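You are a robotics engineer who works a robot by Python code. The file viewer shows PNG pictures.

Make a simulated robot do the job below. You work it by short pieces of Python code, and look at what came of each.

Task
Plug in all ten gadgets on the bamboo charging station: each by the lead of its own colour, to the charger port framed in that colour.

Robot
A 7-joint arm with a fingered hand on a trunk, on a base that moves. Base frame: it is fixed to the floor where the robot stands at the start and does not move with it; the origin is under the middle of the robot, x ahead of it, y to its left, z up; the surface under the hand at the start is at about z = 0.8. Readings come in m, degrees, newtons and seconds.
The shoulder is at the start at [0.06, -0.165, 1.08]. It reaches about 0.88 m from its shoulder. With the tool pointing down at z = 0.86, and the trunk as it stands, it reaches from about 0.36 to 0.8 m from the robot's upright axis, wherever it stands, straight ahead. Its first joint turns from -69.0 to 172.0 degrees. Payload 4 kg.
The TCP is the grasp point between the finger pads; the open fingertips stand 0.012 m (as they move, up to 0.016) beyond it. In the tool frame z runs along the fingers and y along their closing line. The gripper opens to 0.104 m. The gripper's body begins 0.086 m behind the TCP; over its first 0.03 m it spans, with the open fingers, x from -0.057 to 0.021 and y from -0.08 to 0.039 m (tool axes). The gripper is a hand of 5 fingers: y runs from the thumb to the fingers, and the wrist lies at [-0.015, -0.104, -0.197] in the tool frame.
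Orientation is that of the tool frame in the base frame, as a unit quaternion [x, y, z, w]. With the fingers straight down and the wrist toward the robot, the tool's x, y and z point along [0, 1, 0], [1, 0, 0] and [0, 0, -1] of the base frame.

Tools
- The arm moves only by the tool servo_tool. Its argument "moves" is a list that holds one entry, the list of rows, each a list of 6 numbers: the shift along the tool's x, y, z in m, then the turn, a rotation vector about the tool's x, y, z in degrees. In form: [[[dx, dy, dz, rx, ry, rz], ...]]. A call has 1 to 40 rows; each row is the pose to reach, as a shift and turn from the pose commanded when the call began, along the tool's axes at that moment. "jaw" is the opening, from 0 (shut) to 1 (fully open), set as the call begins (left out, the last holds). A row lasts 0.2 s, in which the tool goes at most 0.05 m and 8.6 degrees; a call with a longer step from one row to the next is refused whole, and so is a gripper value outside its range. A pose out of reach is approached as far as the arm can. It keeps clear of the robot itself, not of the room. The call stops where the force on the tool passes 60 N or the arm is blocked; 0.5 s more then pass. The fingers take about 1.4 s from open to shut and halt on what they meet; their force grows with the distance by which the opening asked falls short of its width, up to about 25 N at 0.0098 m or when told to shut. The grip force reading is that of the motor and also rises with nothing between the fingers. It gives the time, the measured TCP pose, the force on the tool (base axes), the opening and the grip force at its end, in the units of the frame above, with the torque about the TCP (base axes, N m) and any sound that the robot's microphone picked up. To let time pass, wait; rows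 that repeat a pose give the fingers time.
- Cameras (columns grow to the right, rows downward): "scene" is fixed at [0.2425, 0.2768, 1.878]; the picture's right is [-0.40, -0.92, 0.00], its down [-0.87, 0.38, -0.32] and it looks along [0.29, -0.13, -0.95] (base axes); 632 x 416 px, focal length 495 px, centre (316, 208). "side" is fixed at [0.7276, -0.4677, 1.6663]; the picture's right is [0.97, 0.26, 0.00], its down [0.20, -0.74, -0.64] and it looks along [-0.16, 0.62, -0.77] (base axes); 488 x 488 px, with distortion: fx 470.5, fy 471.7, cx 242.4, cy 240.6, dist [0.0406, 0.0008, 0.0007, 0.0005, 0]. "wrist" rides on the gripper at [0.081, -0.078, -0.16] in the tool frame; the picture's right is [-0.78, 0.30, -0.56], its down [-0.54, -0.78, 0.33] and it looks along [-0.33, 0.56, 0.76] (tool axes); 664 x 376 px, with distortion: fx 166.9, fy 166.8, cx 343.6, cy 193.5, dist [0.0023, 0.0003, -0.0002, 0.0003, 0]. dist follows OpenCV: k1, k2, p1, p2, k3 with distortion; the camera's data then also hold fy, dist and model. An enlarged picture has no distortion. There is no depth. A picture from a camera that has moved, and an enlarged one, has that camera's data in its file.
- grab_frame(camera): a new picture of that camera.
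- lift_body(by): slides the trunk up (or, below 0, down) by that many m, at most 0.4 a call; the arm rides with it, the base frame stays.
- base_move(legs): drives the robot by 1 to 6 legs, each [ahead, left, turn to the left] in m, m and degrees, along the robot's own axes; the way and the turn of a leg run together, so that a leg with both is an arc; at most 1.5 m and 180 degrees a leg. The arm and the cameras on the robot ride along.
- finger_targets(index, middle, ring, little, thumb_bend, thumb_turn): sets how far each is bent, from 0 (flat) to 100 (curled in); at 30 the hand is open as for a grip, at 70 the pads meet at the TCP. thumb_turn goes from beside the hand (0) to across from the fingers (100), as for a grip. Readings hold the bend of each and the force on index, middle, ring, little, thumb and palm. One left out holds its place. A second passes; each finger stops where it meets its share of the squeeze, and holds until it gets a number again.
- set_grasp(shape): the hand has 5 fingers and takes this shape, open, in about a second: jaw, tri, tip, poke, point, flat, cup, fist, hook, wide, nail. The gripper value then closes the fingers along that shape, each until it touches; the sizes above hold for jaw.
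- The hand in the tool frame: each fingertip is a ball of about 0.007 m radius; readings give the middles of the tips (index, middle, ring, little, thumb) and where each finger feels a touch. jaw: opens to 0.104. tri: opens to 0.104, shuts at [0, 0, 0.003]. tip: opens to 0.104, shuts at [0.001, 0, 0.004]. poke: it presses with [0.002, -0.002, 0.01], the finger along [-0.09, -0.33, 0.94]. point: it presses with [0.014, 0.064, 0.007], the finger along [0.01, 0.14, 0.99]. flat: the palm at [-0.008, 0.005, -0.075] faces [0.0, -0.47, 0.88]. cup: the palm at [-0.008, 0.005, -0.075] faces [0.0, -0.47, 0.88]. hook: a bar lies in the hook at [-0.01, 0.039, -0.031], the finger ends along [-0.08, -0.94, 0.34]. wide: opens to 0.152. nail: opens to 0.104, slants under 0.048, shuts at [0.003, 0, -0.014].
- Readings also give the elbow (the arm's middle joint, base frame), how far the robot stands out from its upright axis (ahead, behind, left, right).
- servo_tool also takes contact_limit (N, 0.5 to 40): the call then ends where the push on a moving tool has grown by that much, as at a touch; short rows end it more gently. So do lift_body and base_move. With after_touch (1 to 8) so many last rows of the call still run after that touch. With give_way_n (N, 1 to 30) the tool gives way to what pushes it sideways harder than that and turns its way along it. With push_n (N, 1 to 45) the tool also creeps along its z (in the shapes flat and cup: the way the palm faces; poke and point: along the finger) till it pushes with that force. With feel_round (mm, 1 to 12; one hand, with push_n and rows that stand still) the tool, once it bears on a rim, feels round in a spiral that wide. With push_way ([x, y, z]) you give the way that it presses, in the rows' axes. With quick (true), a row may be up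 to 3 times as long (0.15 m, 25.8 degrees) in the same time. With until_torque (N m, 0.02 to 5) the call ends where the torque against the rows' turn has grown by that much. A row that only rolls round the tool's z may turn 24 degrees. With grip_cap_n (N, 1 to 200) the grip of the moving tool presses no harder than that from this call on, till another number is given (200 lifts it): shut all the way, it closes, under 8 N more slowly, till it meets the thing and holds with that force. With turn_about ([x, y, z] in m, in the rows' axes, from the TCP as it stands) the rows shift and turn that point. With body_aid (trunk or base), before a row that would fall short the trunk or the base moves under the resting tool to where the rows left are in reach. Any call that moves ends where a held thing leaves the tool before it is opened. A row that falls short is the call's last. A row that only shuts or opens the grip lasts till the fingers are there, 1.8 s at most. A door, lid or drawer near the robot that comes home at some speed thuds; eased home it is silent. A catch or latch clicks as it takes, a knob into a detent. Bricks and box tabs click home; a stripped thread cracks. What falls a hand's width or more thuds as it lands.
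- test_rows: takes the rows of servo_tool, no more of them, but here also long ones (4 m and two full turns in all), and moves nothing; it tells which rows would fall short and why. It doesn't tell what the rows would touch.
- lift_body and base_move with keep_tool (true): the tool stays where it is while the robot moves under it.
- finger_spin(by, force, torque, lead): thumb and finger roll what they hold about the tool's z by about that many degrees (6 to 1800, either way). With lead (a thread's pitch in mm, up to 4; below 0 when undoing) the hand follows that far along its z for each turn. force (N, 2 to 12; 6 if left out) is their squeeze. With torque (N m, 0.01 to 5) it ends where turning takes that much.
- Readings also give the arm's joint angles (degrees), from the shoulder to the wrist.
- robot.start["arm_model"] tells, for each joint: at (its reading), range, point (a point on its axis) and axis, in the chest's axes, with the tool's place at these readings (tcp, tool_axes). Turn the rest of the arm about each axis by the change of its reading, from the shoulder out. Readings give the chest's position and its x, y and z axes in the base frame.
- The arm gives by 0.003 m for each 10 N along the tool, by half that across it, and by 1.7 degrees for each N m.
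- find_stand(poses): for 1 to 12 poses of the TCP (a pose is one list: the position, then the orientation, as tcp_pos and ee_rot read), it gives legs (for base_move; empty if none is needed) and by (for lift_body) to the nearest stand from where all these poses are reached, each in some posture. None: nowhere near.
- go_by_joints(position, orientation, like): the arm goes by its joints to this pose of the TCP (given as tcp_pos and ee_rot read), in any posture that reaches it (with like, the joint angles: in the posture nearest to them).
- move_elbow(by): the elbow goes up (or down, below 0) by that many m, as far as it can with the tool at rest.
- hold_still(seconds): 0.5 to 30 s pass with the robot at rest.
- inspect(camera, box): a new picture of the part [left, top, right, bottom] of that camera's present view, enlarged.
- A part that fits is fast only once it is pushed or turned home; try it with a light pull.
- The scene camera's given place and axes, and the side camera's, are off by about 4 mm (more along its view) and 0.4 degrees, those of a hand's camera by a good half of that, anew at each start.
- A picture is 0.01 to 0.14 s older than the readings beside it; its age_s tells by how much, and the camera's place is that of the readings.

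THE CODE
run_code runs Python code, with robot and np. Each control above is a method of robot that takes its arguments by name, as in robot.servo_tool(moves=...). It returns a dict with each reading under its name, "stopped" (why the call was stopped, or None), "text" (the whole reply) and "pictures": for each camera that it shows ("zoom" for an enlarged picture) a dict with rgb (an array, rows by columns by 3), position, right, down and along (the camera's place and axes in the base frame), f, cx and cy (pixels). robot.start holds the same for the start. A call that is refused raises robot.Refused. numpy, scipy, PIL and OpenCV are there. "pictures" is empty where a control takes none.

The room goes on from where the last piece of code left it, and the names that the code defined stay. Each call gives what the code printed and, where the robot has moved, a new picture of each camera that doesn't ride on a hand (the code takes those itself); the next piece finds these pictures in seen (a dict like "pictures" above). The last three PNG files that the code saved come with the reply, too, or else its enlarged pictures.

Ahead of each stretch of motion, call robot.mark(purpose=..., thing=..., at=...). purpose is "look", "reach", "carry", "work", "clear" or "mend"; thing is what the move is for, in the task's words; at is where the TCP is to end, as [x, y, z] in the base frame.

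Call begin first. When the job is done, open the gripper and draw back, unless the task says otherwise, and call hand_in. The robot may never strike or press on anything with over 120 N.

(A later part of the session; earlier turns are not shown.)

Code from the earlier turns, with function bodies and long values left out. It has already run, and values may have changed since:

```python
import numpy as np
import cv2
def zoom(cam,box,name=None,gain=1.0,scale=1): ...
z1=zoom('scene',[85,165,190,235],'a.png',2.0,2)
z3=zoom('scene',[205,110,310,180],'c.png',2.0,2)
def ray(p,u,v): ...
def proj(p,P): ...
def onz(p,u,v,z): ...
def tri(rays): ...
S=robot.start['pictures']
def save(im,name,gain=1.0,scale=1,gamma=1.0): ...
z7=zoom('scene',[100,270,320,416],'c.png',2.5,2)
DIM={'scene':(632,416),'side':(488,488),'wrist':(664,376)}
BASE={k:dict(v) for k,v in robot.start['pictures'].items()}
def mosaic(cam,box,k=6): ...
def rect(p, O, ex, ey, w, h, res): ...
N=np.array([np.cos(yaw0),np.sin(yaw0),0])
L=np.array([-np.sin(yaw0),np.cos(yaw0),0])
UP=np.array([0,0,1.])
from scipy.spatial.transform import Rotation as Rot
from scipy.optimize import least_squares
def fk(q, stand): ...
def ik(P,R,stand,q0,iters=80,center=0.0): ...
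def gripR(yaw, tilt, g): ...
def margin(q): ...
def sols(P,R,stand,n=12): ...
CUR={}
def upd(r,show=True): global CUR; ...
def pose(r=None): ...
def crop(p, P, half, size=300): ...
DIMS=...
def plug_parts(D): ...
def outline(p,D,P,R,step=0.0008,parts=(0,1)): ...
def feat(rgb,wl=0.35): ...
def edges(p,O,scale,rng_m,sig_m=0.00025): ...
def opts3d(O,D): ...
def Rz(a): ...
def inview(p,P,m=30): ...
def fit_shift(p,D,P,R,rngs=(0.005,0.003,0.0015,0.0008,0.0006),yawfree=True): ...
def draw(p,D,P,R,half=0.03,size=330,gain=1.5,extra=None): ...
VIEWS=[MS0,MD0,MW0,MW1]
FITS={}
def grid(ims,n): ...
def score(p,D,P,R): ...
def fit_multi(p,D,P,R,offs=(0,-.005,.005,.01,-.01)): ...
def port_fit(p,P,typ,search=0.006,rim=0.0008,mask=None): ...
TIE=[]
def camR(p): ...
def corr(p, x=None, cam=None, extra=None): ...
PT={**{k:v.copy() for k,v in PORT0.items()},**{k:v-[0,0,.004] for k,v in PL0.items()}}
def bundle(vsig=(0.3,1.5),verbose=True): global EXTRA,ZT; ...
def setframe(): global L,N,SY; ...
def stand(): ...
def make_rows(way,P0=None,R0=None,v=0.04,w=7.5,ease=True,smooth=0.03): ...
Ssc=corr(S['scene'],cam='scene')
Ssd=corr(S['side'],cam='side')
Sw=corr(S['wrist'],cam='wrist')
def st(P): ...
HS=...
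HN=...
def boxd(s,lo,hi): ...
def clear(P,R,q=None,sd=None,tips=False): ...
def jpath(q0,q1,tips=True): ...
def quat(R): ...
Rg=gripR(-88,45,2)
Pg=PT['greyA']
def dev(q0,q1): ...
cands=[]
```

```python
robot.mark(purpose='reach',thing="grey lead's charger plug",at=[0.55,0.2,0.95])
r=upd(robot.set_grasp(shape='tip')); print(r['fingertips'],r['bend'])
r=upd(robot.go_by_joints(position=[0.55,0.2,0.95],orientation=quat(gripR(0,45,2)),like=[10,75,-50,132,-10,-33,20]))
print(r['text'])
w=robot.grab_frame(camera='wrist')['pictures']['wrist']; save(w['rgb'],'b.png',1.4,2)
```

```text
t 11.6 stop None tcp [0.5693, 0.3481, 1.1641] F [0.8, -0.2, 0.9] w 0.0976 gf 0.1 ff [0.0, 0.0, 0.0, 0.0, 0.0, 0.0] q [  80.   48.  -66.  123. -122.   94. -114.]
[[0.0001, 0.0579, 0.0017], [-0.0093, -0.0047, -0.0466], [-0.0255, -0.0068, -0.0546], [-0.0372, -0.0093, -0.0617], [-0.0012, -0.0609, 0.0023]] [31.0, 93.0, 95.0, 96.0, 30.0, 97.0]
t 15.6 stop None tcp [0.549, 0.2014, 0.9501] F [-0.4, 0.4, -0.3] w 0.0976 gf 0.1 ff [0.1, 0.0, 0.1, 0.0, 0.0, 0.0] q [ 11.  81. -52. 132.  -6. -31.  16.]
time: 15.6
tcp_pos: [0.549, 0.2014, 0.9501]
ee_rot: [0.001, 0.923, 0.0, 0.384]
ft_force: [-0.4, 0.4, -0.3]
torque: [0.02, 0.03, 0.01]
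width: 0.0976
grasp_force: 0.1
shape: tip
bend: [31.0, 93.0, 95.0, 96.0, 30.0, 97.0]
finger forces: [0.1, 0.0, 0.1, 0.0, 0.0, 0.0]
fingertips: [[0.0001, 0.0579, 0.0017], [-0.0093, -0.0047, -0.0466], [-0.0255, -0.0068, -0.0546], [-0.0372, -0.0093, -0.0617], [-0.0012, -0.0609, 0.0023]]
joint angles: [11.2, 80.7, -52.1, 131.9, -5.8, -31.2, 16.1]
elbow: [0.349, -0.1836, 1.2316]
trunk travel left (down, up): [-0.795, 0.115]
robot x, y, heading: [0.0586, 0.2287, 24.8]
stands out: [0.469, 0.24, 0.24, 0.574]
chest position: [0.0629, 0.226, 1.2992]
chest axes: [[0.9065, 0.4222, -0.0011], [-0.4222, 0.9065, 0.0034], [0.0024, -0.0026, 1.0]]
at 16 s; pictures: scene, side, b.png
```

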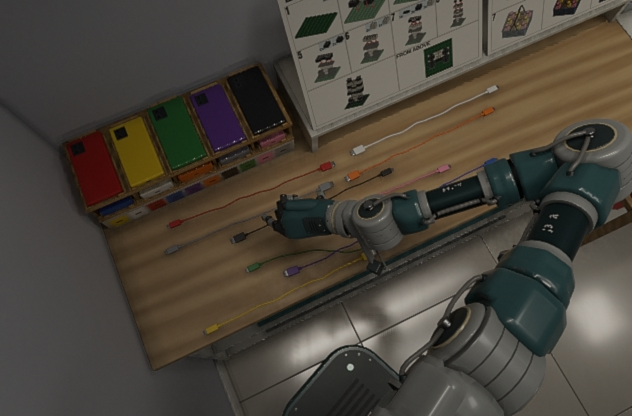

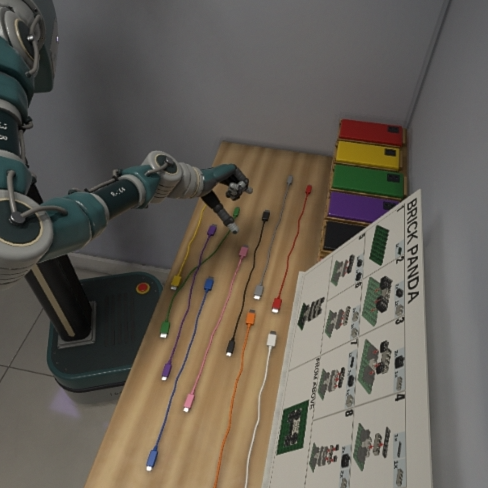

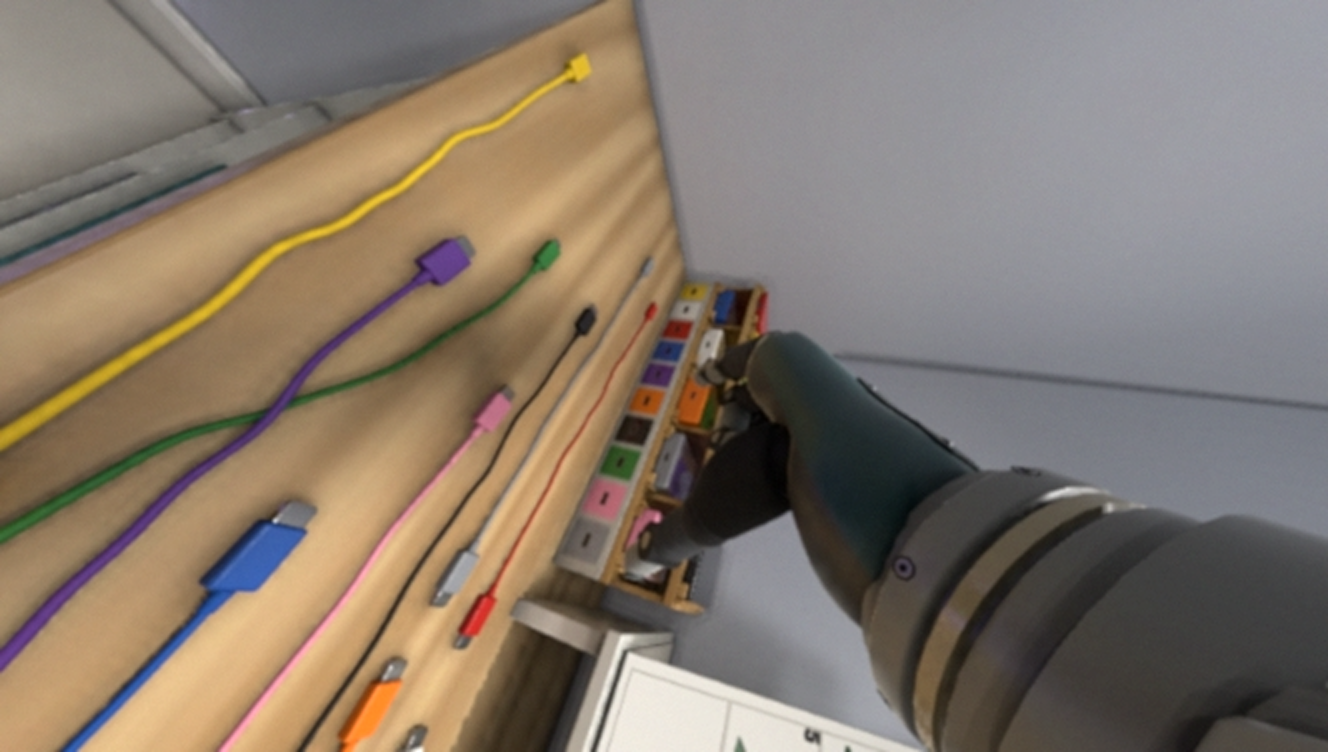

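```python
def add_view(m,plugs=True,ports=True,skip=(),show='a.png',minport=0.8,search=0.005):
    m['cur']=dict(CUR); VIEWS.append(m); i=len(VIEWS)-1; p=corr(m); ims=[]
    for k,P in PT.items():
        if k in skip or not inview(p,P,40): continue
        if k[1]=='_' and ports:
            Q,s=port_fit(p,P,k[0],search=search)
            im=np.clip(rect(p,Q,-L,-UP,0.024,0.024,0.0002)*1.6,0,255).astype(np.uint8); cv2.putText(im,f'{k} {s:.2f}',(2,10),0,0.35,(255,255,255)); ims.append(im)
            if s>minport: TIE.append((i,k,*proj(p,Q)[0],0.4))
        elif k[1]!='_' and plugs:
            R=FITS[k,0][1]; s,f=fit_multi(p,DIMS[k[-1]],P,R,offs=(0,-.004,.004))
            im=draw(p,DIMS[k[-1]],f[0],f[1],half=.025,size=120); cv2.putText(im,f'{k} {s:.2f}',(2,10),0,0.35,(0,0,0)); ims.append(im)
            if s>0.7: TIE.append((i,k,*proj(p,f[0])[0],max(0.5,f[3][3]*0.00015)))
    if show and ims: save(grid(ims,10),show)
MW2=mosaic('wrist',[90,110,400,376],6)
add_view(MW2)
bundle(); setframe()
P,R=pose(); print(R.T@(MW2['position']-P), R.T@MW2['right'],R.T@MW2['down'],R.T@MW2['along'])
print(SY,PT['A_yellow'],PT['A_grey'],PT['greyA'])
```

```text
scene [-0.62 -2.81  6.59 -4.02 -9.34 -2.01]
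side [ 0.57  0.55 -0.82  5.21  0.88 -0.19]
wrist [ 0.66 -3.05 -1.92  1.24 -1.19 -1.79]
sd wrist [1.43 0.67 1.65 1.33 1.09 1.26] plug mid z 0.8025 +- 2.08 port sd [0.97 1.32 2.09]
rms [0.28, 0.43, 0.27, 0.39, 0.55]
2 [-0.11  0.1   0.21  0.83 -0.59  1.02]
3 [ 0.03 -0.18 -0.07  0.07  0.15 -0.68]
4 [ 0.09  0.03 -0.15 -0.73  0.28 -0.59]
[ 0.0791 -0.0788 -0.1592] [-0.777   0.2967 -0.555 ] [-0.5349 -0.7761  0.3341] [-0.3316  0.5565  0.7618]
2.3323279303650875 [0.711  0.559  0.8269] [0.7271 0.1626 0.8269] [0.6143 0.1063 0.8024]
at 18 s; pictures: a.png
```

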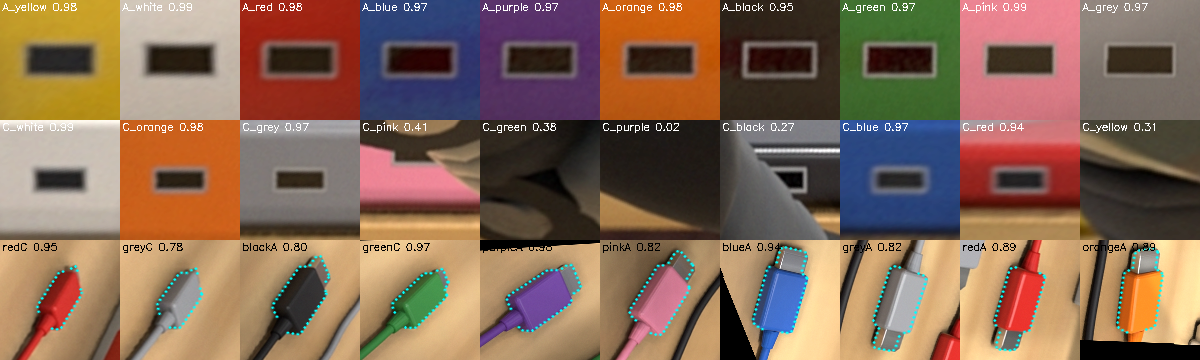

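```python
def go(way,jaw=None,v=0.04,w=7.5,test=True,smooth=0.03,show=True,minclear=0.0,hold=0,**kw):
    rows,PP,RR=make_rows(way,v=v,w=w,smooth=smooth)
    rows+= [rows[-1]]*hold
    c=min(clear(p,r)[0] for p,r in zip(PP,RR))
    if c[0]<minclear: raise RuntimeError(f'clearance {c}')
    if test:
        t=robot.test_rows(moves=[rows])
        if 'short' in t['text'] and 'No row' not in t['text'] and 'no row' not in t['text']: print('TEST:',t['text'])
        if test=='only': print(c,len(rows),t['text']); return t
    if jaw is not None: kw['jaw']=float(jaw)
    return upd(robot.servo_tool(moves=[rows],**kw),show)
def yaw_of(R): return np.degrees(np.arctan2(R[1,0],R[0,0]))
print([round(yaw_of(FITS['greyA',i][1]),1) for i in range(4)])
Rg=gripR(-88,45,2); Pg=PT['greyA']
t=go([(Pg+[-0.01,0.02,0.07],gripR(-75,45,2)),(Pg+[0,0.004,0.028],Rg)],test='only'); print(t.keys())
```

```text
[np.float64(-88.6), np.float64(-89.4), np.float64(-89.0), np.float64(-88.8)]
(0.04013588524283163, 'table', 'thb1') 14 every row is in reach
fingertips at the last pose, as now bent (base frame): [[0.673, 0.11, 0.829], [0.61, 0.136, 0.87], [0.607, 0.13, 0.887], [0.606, 0.126, 0.9], [0.555, 0.105, 0.829]]
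dict_keys(['stopped', 'text', 'every row is in reach', 'fingertips at the last pose, as now bent (base frame)', 'pictures'])
at 20 s; pictures: scene, side
```

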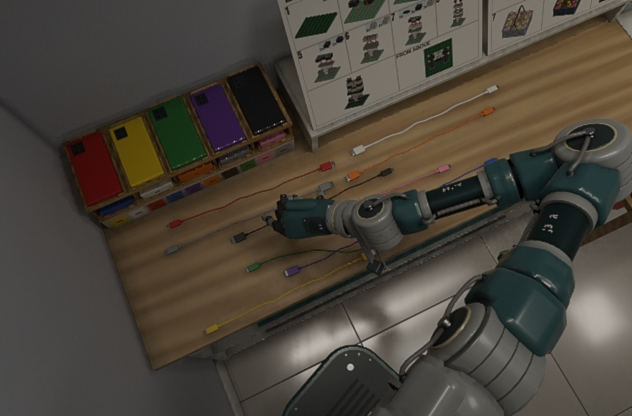

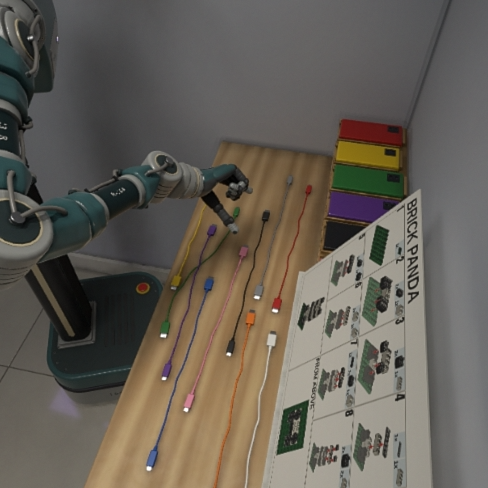

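```python
def go(way,jaw=None,v=0.04,w=7.5,test=True,smooth=0.03,show=True,minclear=0.0,hold=0,**kw):
    rows,PP,RR=make_rows(way,v=v,w=w,smooth=smooth)
    rows+= [rows[-1]]*hold
    c=min(clear(p,r)[0] for p,r in zip(PP,RR))
    if c[0]<minclear: raise RuntimeError(f'clearance {c}')
    if test:
        t=robot.test_rows(moves=[rows])
        if test=='only': print(c,len(rows),t['text'].split('fingertips')[0]); return t
        if 'every row is in reach' not in t['text']: raise RuntimeError(t['text'])
    if jaw is not None: kw['jaw']=float(jaw)
    return upd(robot.servo_tool(moves=[rows],**kw),show)
def around(cam,P,k=6):
    # one sharp tile of that camera about the point P
    B=BASE[cam]
    if cam=='wrist':
        Pt,Rt=pose(); Rc=Rt@np.array([[-.777,.295,-.556],[-.535,-.777,.333],[-.334,.556,.761]]).T
        B=dict(B,position=Pt+Rt@[.0805,-.0788,-.16],right=Rc[:,0],down=Rc[:,1],along=Rc[:,2])
    u,v=proj(B,P)[0]; W,H=DIM[cam]; tw,th=W/k,H/k
    l=int(round(np.clip(u-tw/2,0,W-tw))); t=int(round(np.clip(v-th/2,0,H-th)))
    p=robot.inspect(camera=cam,box=[l,t,l+int(tw),t+int(th)])['pictures']['zoom']; p=dict(p); p['cam']=cam
    return corr(p)
def tipsW():
    P,R=pose(); return np.array(CUR['fingertips'])@R.T+P
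Rg=gripR(-89,45,2)
robot.mark(purpose='reach',thing="grey lead's charger plug",at=list(Pg+[0,0.004,0.028]))
r=go([(Pg+[-0.01,0.02,0.07],gripR(-75,45,2)),(Pg+[0,0.004,0.028],Rg)],jaw=0.28)
print(r['fingertips'],r['bend'],r['ee_rot'],quat(Rg))
P,R=pose()
ps=[around(c,P-[0,0,.012]) for c in ('scene','side','wrist')]
T=tipsW()
save(np.hstack([draw(p,DIMS['A'],Pg,Rz(-89),half=.06,size=450,extra=T[[0,4]]) for p in ps]),'a.png')
w=robot.grab_frame(camera='wrist')['pictures']['wrist']; save(w['rgb'],'b.png',1.4,2)
print(R.T@(w['position']-P), R.T@w['right'],R.T@w['down'],R.T@w['along'])
```

```text
t 24.2 stop None tcp [0.6172, 0.1093, 0.8309] F [0.2, -0.1, 1.1] w 0.0287 gf 0.1 ff [0.0, 0.0, 0.0, 0.1, 0.1, 0.0] q [ 14.  37. -40.  96. -17. -97.  43.]
[[-0.0003, 0.022, 0.0047], [-0.0093, -0.0047, -0.0466], [-0.0255, -0.0068, -0.0546], [-0.0361, -0.0076, -0.0623], [0.0005, -0.0215, 0.0029]] [58.0, 93.0, 95.0, 96.0, 60.0, 100.0] [0.646, 0.661, -0.268, 0.271] [0.6475557234341762, 0.6589574915280306, -0.2682263630387568, 0.27294913001826415]
[ 0.0804 -0.0792 -0.1598] [-0.7749  0.2986 -0.5571] [-0.5374 -0.7751  0.3321] [-0.3326  0.5567  0.7612]
at 24 s; pictures: scene, side, a.png, b.png
```

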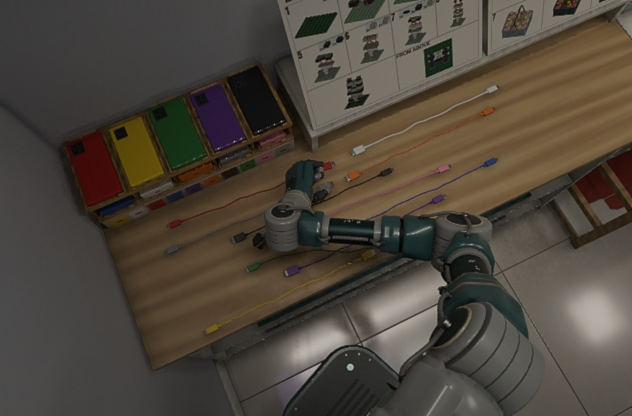

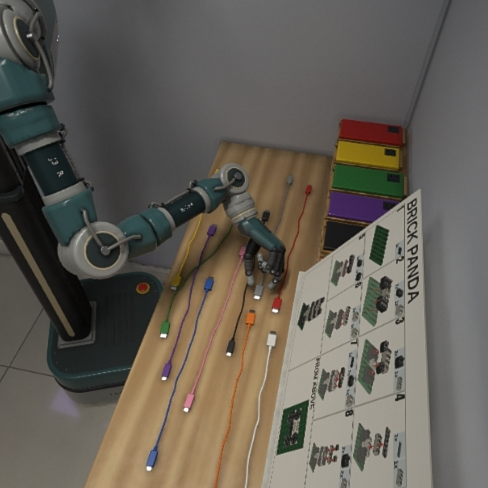

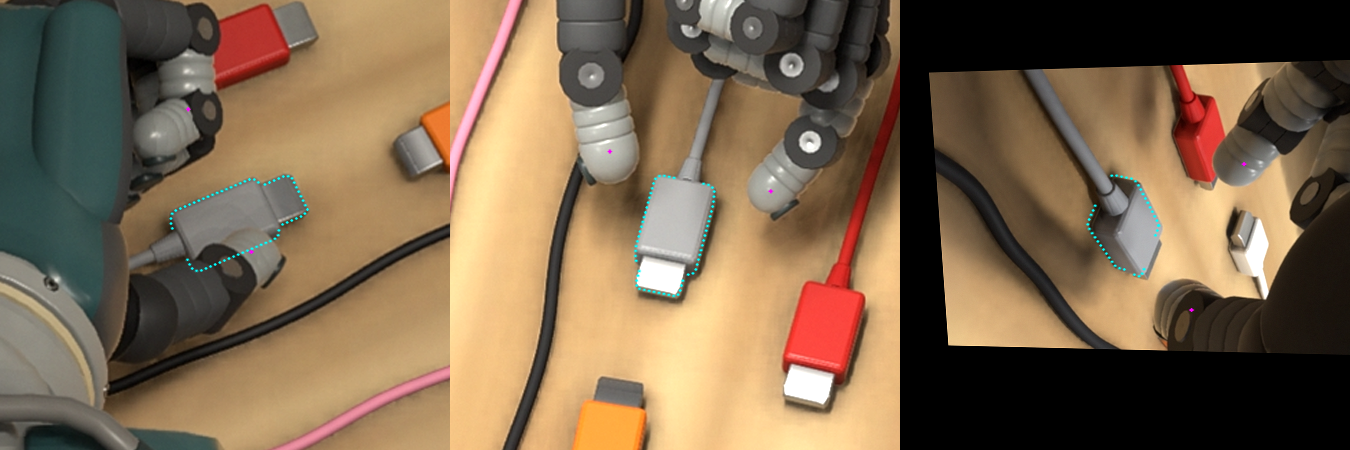

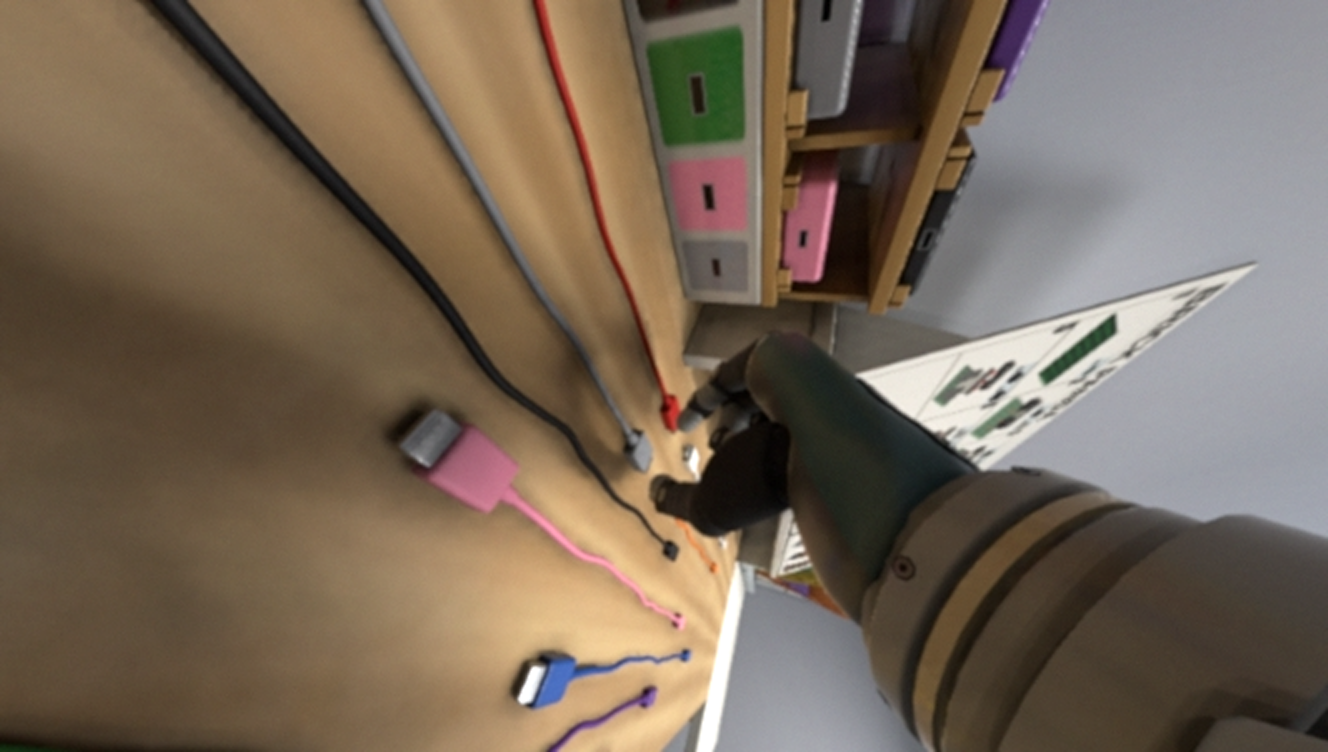

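```python
MW3=mosaic('wrist',[180,10,490,370],6)
add_view(MW3,skip=('whiteA','orangeA','blackC','pinkC','purpleC'))
bundle(); setframe()
print(SY,PT['A_yellow'],PT['A_grey'],PT['greyA'])
ps=[corr(p) for p in ps]; ps[2]=corr(ps[2],extra=EXTRA[5])
save(np.hstack([draw(p,DIMS['A'],PT['greyA']+[0,0,.012]*np.array(0),Rz(-89),half=.04,size=450,extra=T[[0,4]]) for p in ps]),'b.png')
```

```text
scene [-0.14 -3.26  4.93 -4.16 -8.6  -1.59]
side [-0.49 -0.21 -2.68  5.13  0.87  0.34]
wrist [ 2.12 -2.58 -3.63  0.83 -1.56 -1.55]
sd wrist [0.47 0.35 0.45 1.2  0.9  1.02] plug mid z 0.8045 +- 0.57 port sd [0.48 0.48 0.58]
rms [0.31, 0.39, 0.26, 0.4, 0.64, 0.46]
2 [-0.07  0.09  0.26  0.78 -0.01  1.02]
3 [-0.01 -0.17 -0.04 -0.07  0.29 -0.61]
4 [ 0.11  0.05 -0.18 -0.88  0.46 -0.7 ]
5 [-0.01  0.   -0.06  0.29 -0.95  0.07]
2.3042391509569944 [0.7102 0.5577 0.8289] [0.7262 0.1615 0.8289] [0.6135 0.1053 0.8045]
at 24 s; pictures: a.png, b.png
```

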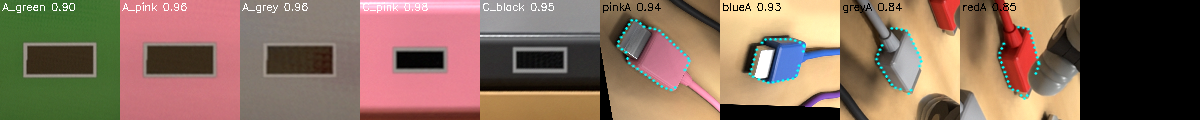

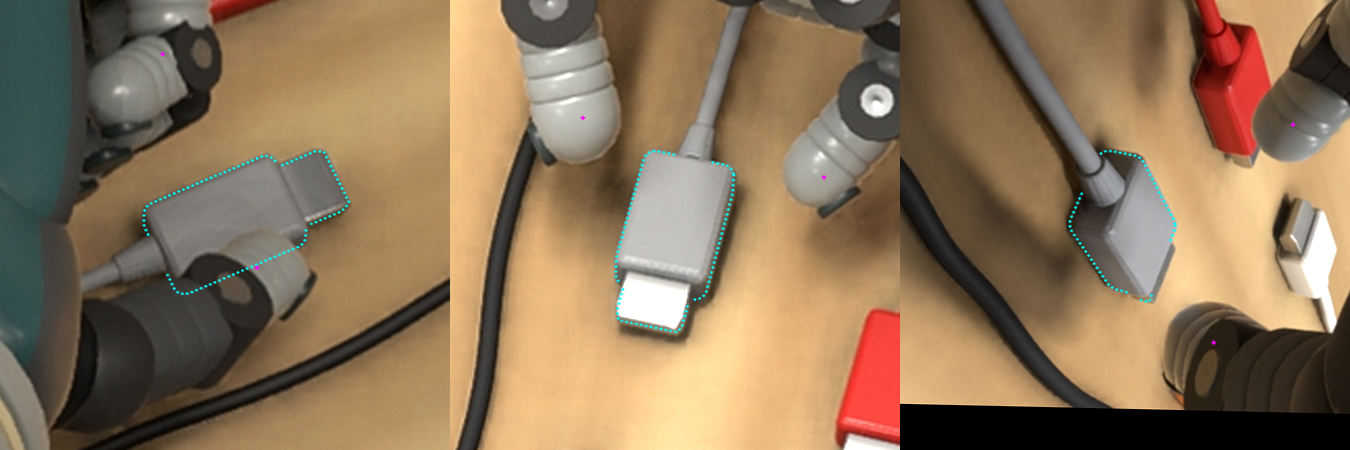

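```python
for m in VIEWS[2:]:
    P,R=pose(m['cur']); Rc=camR(m); print(Rc.T@(P-m['position']), Rot.from_matrix(Rc.T@R).as_rotvec(degrees=True))
DIMS['A'].update(sc=0.00225,sb=0.006,ch=0.0011,cl=0.002); DIMS['C'].update(sc=0.0013,sb=0.0042,ch=0.0008,cl=0.0015)
Pg=PT['greyA']; Rg=gripR(-89,45,2); pd=Rz(-89)[:,0]
tgt=Pg-0.006*pd; tgt[2]=0.8085
robot.mark(purpose='reach',thing="grey lead's charger plug",at=list(tgt))
r=go([(tgt+[0,0,.008],Rg),(tgt,Rg)],v=0.006,smooth=0,contact_limit=2.0)
print(r['text'])
```

```text
[-0.0036  0.0355  0.1932] [  38.848   -38.4075 -143.5488]
[-0.0029  0.0354  0.1925] [  38.6435  -38.6434 -143.6702]
[-0.0036  0.0343  0.1913] [  38.413   -38.5855 -143.6218]
[-0.0031  0.035   0.1925] [  38.5418  -38.5022 -143.4399]
t 26.0 stop stopped in row 6: the force on the tool changed by as much as was asked; the commanded pose now lies on the row's line, as far along as the tool got tcp [0.6113, 0.111, 0.8124] F [0.0, -0.2, 1.4] w 0.0288 gf 0.0 ff [0.0, 0.0, 0.0, 0.0, 0.1, 0.0] q [ 14.  35. -41.  93. -19. -96.  45.]
time: 26.0
tcp_pos: [0.6113, 0.111, 0.8124]
ee_rot: [0.649, 0.657, -0.269, 0.273]
ft_force: [0.0, -0.2, 1.4]
torque: [-0.02, -0.01, 0.0]
width: 0.0288
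grasp_force: 0.0
shape: tip
bend: [58.0, 93.0, 95.0, 96.0, 60.0, 100.0]
finger forces: [0.0, 0.0, 0.0, 0.0, 0.1, 0.0]
fingertips: [[-0.0003, 0.022, 0.0047], [-0.0093, -0.0047, -0.0466], [-0.0255, -0.0068, -0.0546], [-0.0361, -0.0076, -0.0623], [0.0005, -0.0215, 0.0029]]
joint angles: [13.6, 35.0, -41.1, 93.3, -18.7, -95.6, 45.1]
elbow: [0.3346, -0.0284, 1.0259]
joints allow a turn about the tool's z of: [120.0, -180.0]
trunk travel left (down, up): [-0.794, 0.116]
robot x, y, heading: [0.0586, 0.2287, 24.8]
stands out: [0.514, 0.24, 0.24, 0.433]
chest position: [0.0632, 0.2286, 1.299]
chest axes: [[0.9065, 0.4222, -0.0017], [-0.4222, 0.9065, 0.0026], [0.0026, -0.0017, 1.0]]
stopped in row 6: the force on the tool changed by as much as was asked; the commanded pose now lies on the row's line, as far along as the tool got
at 26 s; pictures: scene, side
```

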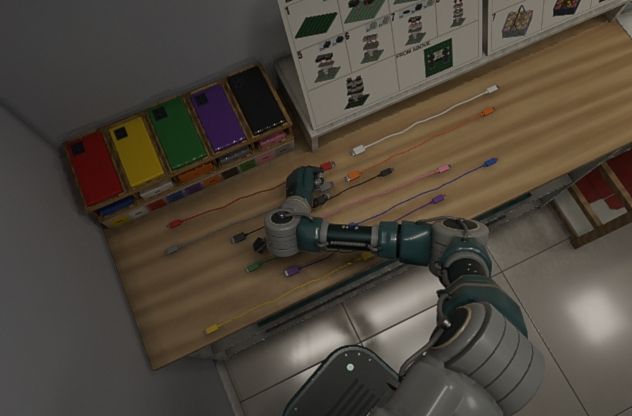

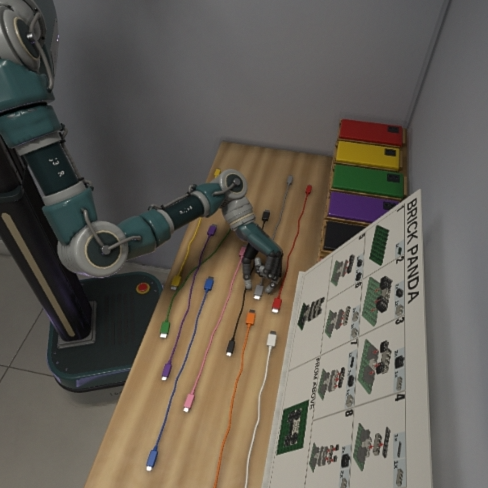

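```python
def look3(P,D=None,Pp=None,Rp=None,half=.04,name='a.png',cams=('scene','side','wrist'),size=450,gain=1.5):
    ps=[around(c,P) for c in cams]; T=tipsW()
    save(np.hstack([draw(p,D,P if Pp is None else Pp,Rp,half=half,size=size,extra=T[[0,4]],gain=gain) for p in ps]),name)
    return ps
ps=look3(Pg,DIMS['A'],Pg,Rz(-89),half=.035)
print(tipsW()[[0,4]],Pg)
P,R=pose(); Rc=camR(ps[2]['raw']); print(Rc.T@(P-ps[2]['raw']['position']), Rot.from_matrix(Rc.T@R).as_rotvec(degrees=True))
```

```text
[[0.6333 0.1077 0.8093]
 [0.5898 0.109  0.81  ]] [0.6135 0.1053 0.8045]
[-0.0038  0.0362  0.1921] [  38.5532  -38.6663 -143.5829]
at 26 s; pictures: a.png
```

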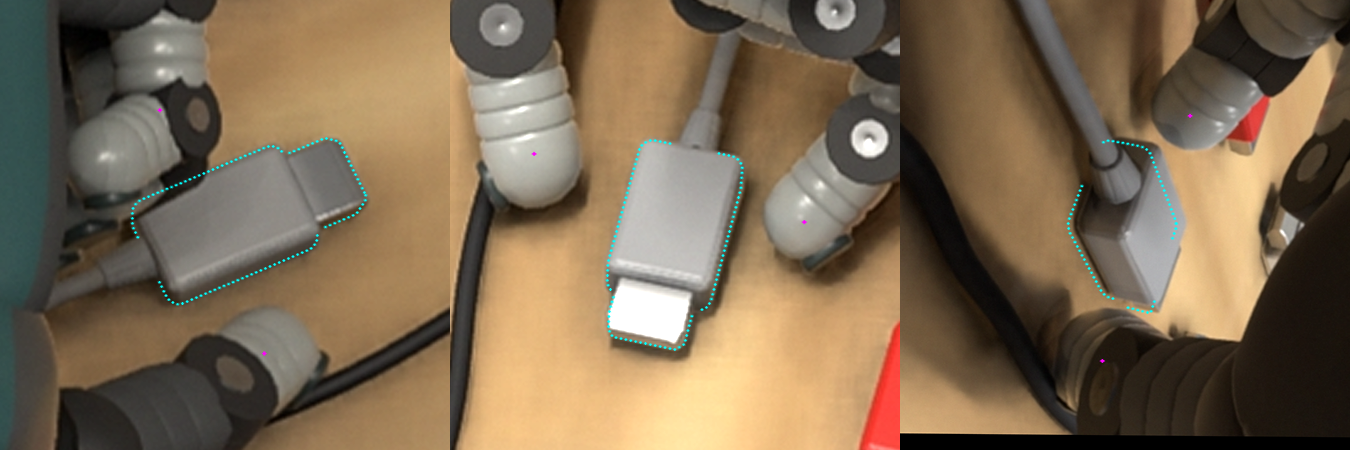

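```python
MW4=mosaic('wrist',[150,10,490,370],6)
add_view(MW4,skip=('whiteA','orangeA','blackC','pinkC','purpleC','redA'))
bundle(vsig=(1.0,3)); setframe()
print(SY,PT['A_yellow'],PT['A_grey'],PT['greyA'])
for i in range(2,7):
    m=VIEWS[i]; p=corr(m,extra=EXTRA[i]); P,R=pose(m['cur']); Rc=camR(p); print(Rc.T@(P-p['position']), Rot.from_matrix(Rc.T@R).as_rotvec(degrees=True))
```

```text
scene [ 0.4  -2.95  6.04 -3.98 -8.93 -1.83]
side [-0.74 -0.16 -1.44  5.21  0.86  0.04]
wrist [ 1.75 -2.28 -3.39  0.64 -1.74 -1.59]
sd wrist [1.04 0.84 0.97 1.91 1.4  1.56] plug mid z 0.8047 +- 1.27 port sd [1.03 1.09 1.26]
rms [0.31, 0.4, 0.24, 0.36, 0.63, 0.46, 0.64]
2 [-0.05  0.19  0.46  1.56 -0.02  1.13]
3 [ 0.2  -0.32  0.08 -0.41  0.42 -1.03]
4 [ 0.36 -0.14 -0.51 -0.41  0.88 -0.83]
5 [ 0.54  0.05 -0.26  0.74 -1.24  0.19]
6 [-0.78 -0.15  0.02 -1.12 -1.02 -0.36]
2.3216869635130277 [0.7097 0.5571 0.8291] [0.7257 0.1614 0.8291] [0.6132 0.1053 0.8047]
[-0.005   0.0381  0.1961] [  38.6769  -38.5108 -143.48  ]
[-0.0047  0.038   0.1958] [  38.5672  -38.557  -143.5397]
[-0.0056  0.0368  0.1952] [  38.3689  -38.5149 -143.4973]
[-0.0048  0.0374  0.1961] [  38.3063  -38.4963 -143.3574]
[-0.0043  0.0386  0.1955] [  38.378   -38.5205 -143.5219]
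at 26 s; pictures: a.png
```

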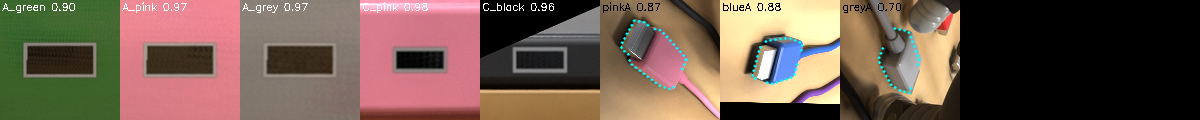

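```python
def rel(d,dR=None):
    P,R=pose(); return (P+np.array(d,float),R if dR is None else dR@R)
r=go([rel([0.0018,0,-0.0024])],v=0.002,hold=2,test=False)
print(r['text'].split('shape')[0])
```

```text
t 27.2 stop None tcp [0.6138, 0.1103, 0.8104] F [1.4, 0.2, 4.1] w 0.0263 gf 0.3 ff [4.5, 0.0, 0.0, 0.0, 1.4, 0.0] q [ 14.  35. -41.  93. -19. -95.  45.]
time: 27.2
tcp_pos: [0.6138, 0.1103, 0.8104]
ee_rot: [0.649, 0.657, -0.268, 0.274]
ft_force: [1.4, 0.2, 4.1]
mean force: [-0.2, 0.32, 3.64]
torque: [-0.04, -0.04, 0.01]
width: 0.0263
grasp_force: 0.3
at 27 s; pictures: scene, side
```

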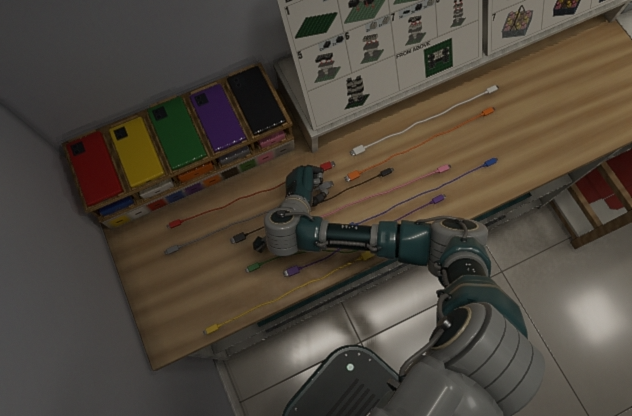

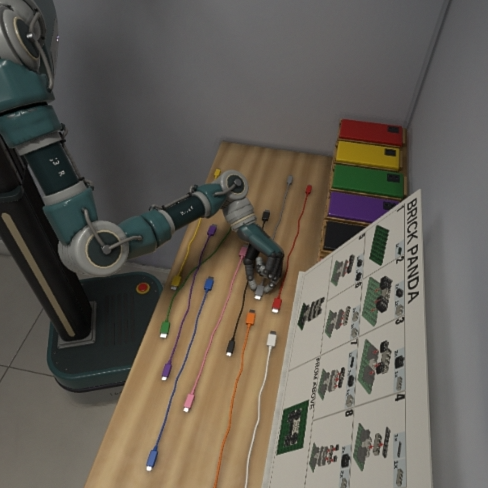

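```python
r=upd(robot.servo_tool(moves=[[[0,0,0,0,0,0]]],jaw=0.0))
print(r['text'].split('joint angles')[0])
ps=look3(Pg,DIMS['A'],PT['greyA'],Rz(-89),half=.035)
```

```text
t 28.2 stop None tcp [0.614, 0.1103, 0.8105] F [1.6, -0.2, 2.8] w 0.0183 gf 24.5 ff [22.1, 0.0, 0.1, 0.0, 19.2, 0.0] q [ 14.  35. -41.  93. -19. -95.  45.]
time: 28.2
tcp_pos: [0.614, 0.1103, 0.8105]
ee_rot: [0.649, 0.657, -0.266, 0.275]
ft_force: [1.6, -0.2, 2.8]
mean force: [0.89, -0.23, 3.94]
torque: [-0.01, -0.05, 0.03]
width: 0.0183
grasp_force: 24.5
shape: tip
bend: [66.0, 100.0, 100.0, 100.0, 63.0, 100.0]
finger forces: [22.1, 0.0, 0.1, 0.0, 19.2, 0.0]
fingertips: [[0.0015, 0.0136, 0.0034], [-0.0087, -0.0047, -0.056], [-0.0251, -0.006, -0.0645], [-0.0372, -0.0066, -0.0691], [-0.0011, -0.0121, 0.0011]]
touch: [[0.0008, 0.0102, 0.0034], -, -, -, [-0.0007, -0.0081, 0.0011]]
at 28 s; pictures: scene, side, a.png
```

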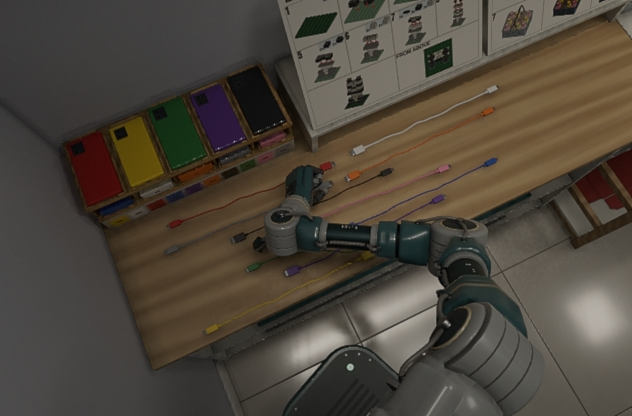

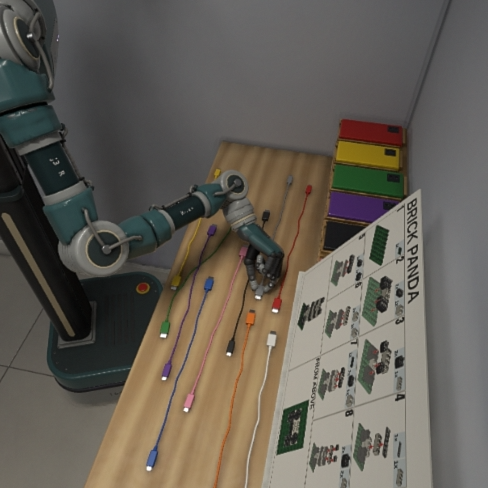

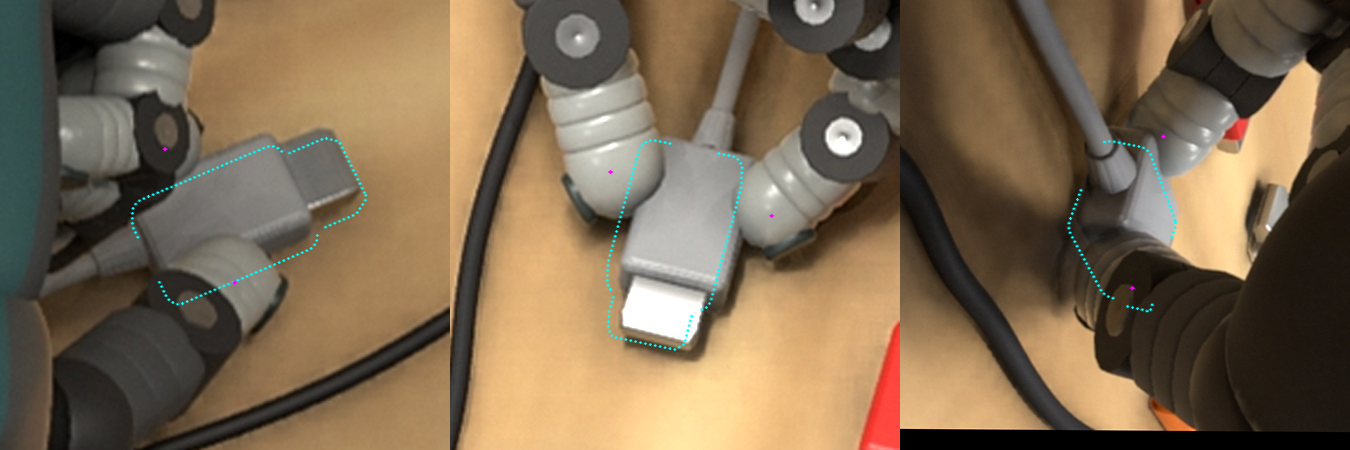

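```python
robot.mark(purpose='carry',thing="grey lead's charger plug",at=[0.614,0.115,0.84])
r=go([rel([0,0.003,0.03])],v=0.012)
print(r['fingertips'],r.get('touch'))
P,R=pose()
ps=look3(P+[0,-.006,-.005],None,half=.035)
w=robot.grab_frame(camera='wrist')['pictures']['wrist']; save(w['rgb'],'b.png',1.4,1.5)
```

```text
t 29.7 stop None tcp [0.6135, 0.1127, 0.8393] F [-0.6, 0.1, 0.5] w 0.0194 gf 11.2 ff [8.3, 0.0, 0.1, 0.2, 8.3, 0.1] q [ 14.  36. -40.  98. -18. -99.  42.]
[[0.0015, 0.0136, 0.0034], [-0.0074, -0.0024, -0.0593], [-0.0252, -0.0044, -0.0654], [-0.0372, -0.005, -0.0709], [0.0002, -0.014, 0.0017]] [[0.0018, 0.0079, 0.0043], None, None, None, [0.0007, -0.0088, 0.0028]]
at 30 s; pictures: scene, side, a.png, b.png
```

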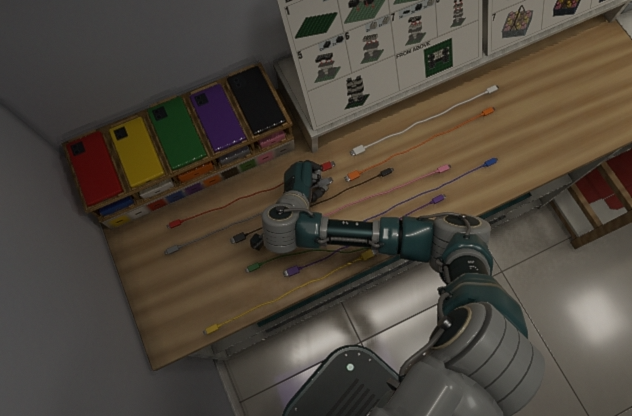

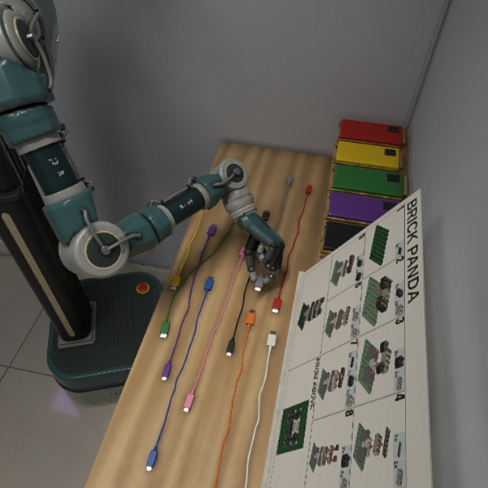

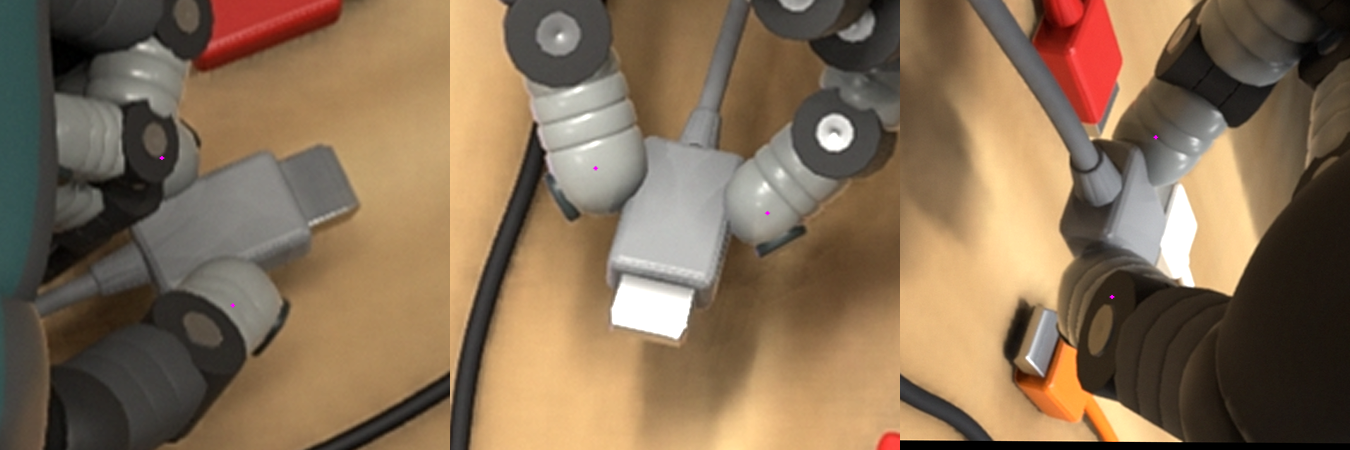

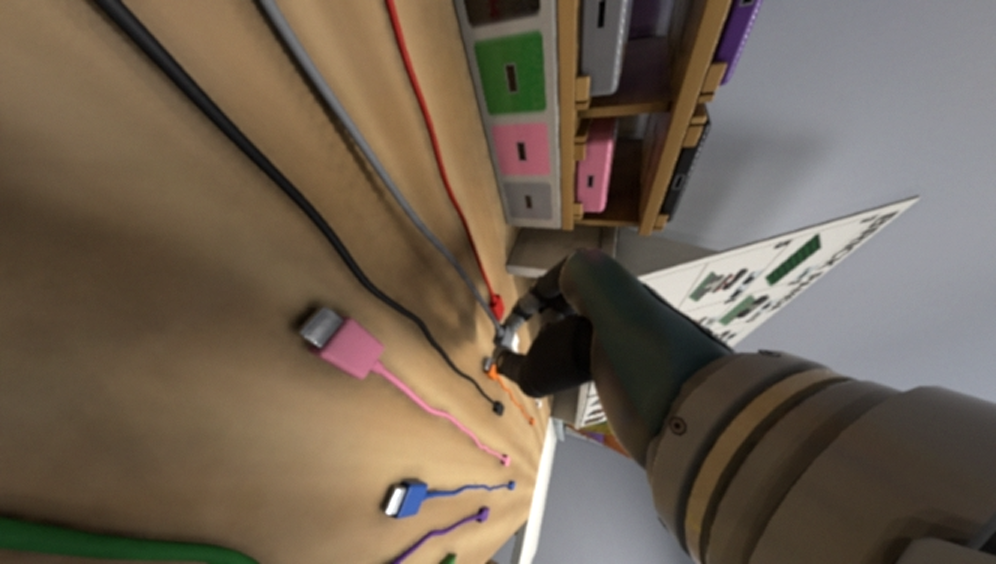

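```python
def occluders(cur=None):
    cur=cur or CUR; P,R=pose(cur); T=np.array(cur['fingertips']); S_=[]
    def cap(a,b,r0,r1,n=5):
        for t in np.linspace(0,1,n): S_.append([*(np.array(a)*(1-t)+np.array(b)*t),r0*(1-t)+r1*t])
    ip=T[4]+[0,-.009,-.021]; cap(T[4],ip,.0083,.0098); cap(ip,[.004,-.034,-.052],.0098,.012); cap([.004,-.034,-.055],[.006,-.032,-.085],.016,.019,3)
    dip=T[0]+[.001,.011,-.011]; cap(T[0],dip,.0072,.0082); cap(dip,[.005,.036,-.028],.0082,.009); cap([.005,.036,-.028],[.01,.026,-.07],.009,.011)
    for t,z in zip(T[1:4],(-.026,-.032,-.038)):
        d=np.array([t[0],-.008,z-.008]); pp=np.array([t[0]-.002,.014,z]); cap(t,d,.007,.008,3); cap(d,pp,.008,.009,3); cap(pp,[t[0]-.004,.025,-.07],.009,.011,4)
    for h in HS[8:11]: S_.append(list(h))
    S_.append(list(HS[13]));S_.append([*HS[14][:3],.055])
    S_=np.array(S_); return S_[:,:3]@R.T+P,S_[:,3]
def visible(o,X,occ,m=0.0006):
    C,r=occ; d=X-o; l=np.linalg.norm(d,axis=1); d=d/l[:,None]
    t=np.clip(d@(C-o).T,0,l[:,None]); dist=np.linalg.norm(o+d[:,None,:]*t[...,None]-C[None],axis=2)
    return (dist>r[None]+m).all(1)
def outline(p,D,P,R,step=0.0008,parts=(0,1,2)):
    X=plug_parts(D); U=[proj(p,x@R.T+P) for x in X]
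    H=[cv2.convexHull(u.astype(np.float32),returnPoints=False)[:,0] for u in U]
    scale=p['f']/((P-p['position'])@p['along']); out=[]
    camx=(R.T@(p['position']-P))[0]; HP=[U[m][H[m]].astype(np.float32) for m in range(3)]
    for k in parts:
        h=H[k]; u=U[k]; c=u[h].mean(0); acc=0
        for i,j in zip(h,np.roll(h,-1)):
            e=u[j]-u[i]; l=np.linalg.norm(e)
            if l<1e-6: continue
            n=np.array([e[1],-e[0]])/l
            if n@(u[i]-c)<0: n=-n
            if k==2 and abs(X[2][i,0]-X[2][j,0])<1e-4: continue
            others=[m for m in range(3) if m!=k]
            if k==1 and camx>D['a']: others=[2]
            if k==0 and camx<D['a']: others=[2]
            s=acc
            while s<l:
                t=s/l; q=u[i]+t*e
                if all(cv2.pointPolygonTest(HP[m],(float(q[0]),float(q[1])),True)<-0.0006*scale for m in others):
                    out.append((k,i,j,t,q[0],q[1],n[0],n[1]))
                s+=step*scale
            acc=s-l
    return np.array(out),scale
def fit6(ps,D,P,R,occ=None,rngs=(0.003,0.002,0.0012,0.0007,0.0005),prior=(5,5,5,8,8,8),wts=None,P0=None,R0=None):
    P0=P.copy() if P0 is None else P0; R0=R.copy() if R0 is None else R0; pr=np.array(prior,float)
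    for rg in rngs:
        data=[]
        for ii,p in enumerate(ps):
            O,sc_=outline(p,D,P,R,step=0.0006); X=opts3d(O,D); hh,ww=p['rgb'].shape[:2]
            ok=(O[:,4]>8)&(O[:,4]<ww-8)&(O[:,5]>8)&(O[:,5]<hh-8)
            if occ is not None: ok&=visible(p['position'],X@R.T+P,occ)
            if ok.sum()<3: continue
            O=O[ok];X=X[ok]; q,g=edges(p,O,sc_,rg)
            data.append((p,O,X,q,np.clip(g/0.07,0,1)*(1 if wts is None else wts[ii]),sc_))
        sig=max(0.25,rg*300)
        def res(x):
            R2=R@Rot.from_rotvec(x[3:],degrees=True).as_matrix(); P2=P+x[:3]*1e-3
            o=np.concatenate([w*((proj(p,X@R2.T+P2)-q)*O[:,6:8]).sum(1)/s*1e3 for p,O,X,q,w,s in data])/sig
            o=np.sign(o)*np.sqrt(np.log1p(o*o))*0.5
            return np.r_[o,R0.T@(P2-P0)*1e3/pr[:3],Rot.from_matrix(R0.T@R2).as_rotvec(degrees=True)/pr[3:]]
        s=least_squares(res,np.zeros(6),x_scale=[1,1,1,3,3,3],diff_step=None)
        R=R@Rot.from_rotvec(s.x[3:],degrees=True).as_matrix(); P=P+s.x[:3]*1e-3
    good=[float(np.mean((np.abs(((proj(p,X@R.T+P)-q)*O[:,6:8]).sum(1)/s_*1e3)<0.3)*(w>0.4))) for p,O,X,q,w,s_ in data]
    sd=np.sqrt(np.diag(np.linalg.inv(s.jac.T@s.jac)))
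    return P,R,dict(good=np.round(good,2),n=[len(d[1]) for d in data],sd=np.round(sd,2))
def ypr(R): # yaw, pitch (nose up +), roll (left side up +)
    return np.round([yaw_of(R),np.degrees(np.arcsin(R[2,0])),np.degrees(np.arctan2(R[2,1],R[2,2]))],1)
def drawo(p,D,P,R,occ,half=.03,size=450,gain=1.5,extra=None,at=None):
    at=P if at is None else at
    d=at-p['position']; dist=np.linalg.norm(d); d=d/dist
    ex=np.array(p['right'])-d*(d@np.array(p['right'])); ex/=np.linalg.norm(ex); ey=np.cross(d,ex)
    im=np.clip(rect(p,at,ex,ey,2*half,2*half,2*half/size).astype(float)*gain,0,255).astype(np.uint8)
    v=dict(position=p['position'],right=ex,down=ey,along=d,f=dist/(2*half/size),cx=size/2,cy=size/2)
    if D is not None:
        O,_=outline(v,D,P,R,step=2*half/size*6); ok=visible(p['position'],opts3d(O,D)@R.T+P,occ) if occ is not None else np.ones(len(O),bool)
        for o,k in zip(O,ok): cv2.circle(im,(int((o[4]-.5)*16),int((o[5]-.5)*16)),14 if k else 8,(0,255,255) if k else (0,0,255),-1,cv2.LINE_AA,4)
    if extra is not None:
        for u in proj(v,np.array(extra)): cv2.circle(im,(int((u[0]-.5)*16),int((u[1]-.5)*16)),20,(255,0,255),-1,cv2.LINE_AA,4)
    return im
occ=occluders(); P,R=pose()
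P0=P+[0,-.006,-.006]
Pp,Rp,info=fit6(ps[:2],DIMS['A'],P0,Rz(-89),occ)
print(Pp,ypr(Rp),info, R.T@(Pp-P))
Pp,Rp,info=fit6(ps,DIMS['A'],Pp,Rp,occ,rngs=(0.0012,0.0007,0.0005))
print(Pp,ypr(Rp),info, R.T@(Pp-P))
save(np.hstack([drawo(p,DIMS['A'],Pp,Rp,occ) for p in ps]),'a.png')
```

```text
[0.6133 0.1083 0.8337] [-89.6   2.8  -1.3] {'good': array([0.59, 0.62]), 'n': [96, 140], 'sd': array([0.08, 0.09, 0.19, 1.88, 0.62, 0.38])} [ 0.0009 -0.0003  0.0071]
[0.6131 0.1083 0.8337] [-88.7   2.8  -3.1] {'good': array([0.48, 0.62, 0.46]), 'n': [96, 141, 57], 'sd': array([0.07, 0.09, 0.1 , 1.35, 0.43, 0.33])} [ 0.0008 -0.0004  0.0071]
at 30 s; pictures: a.png
```

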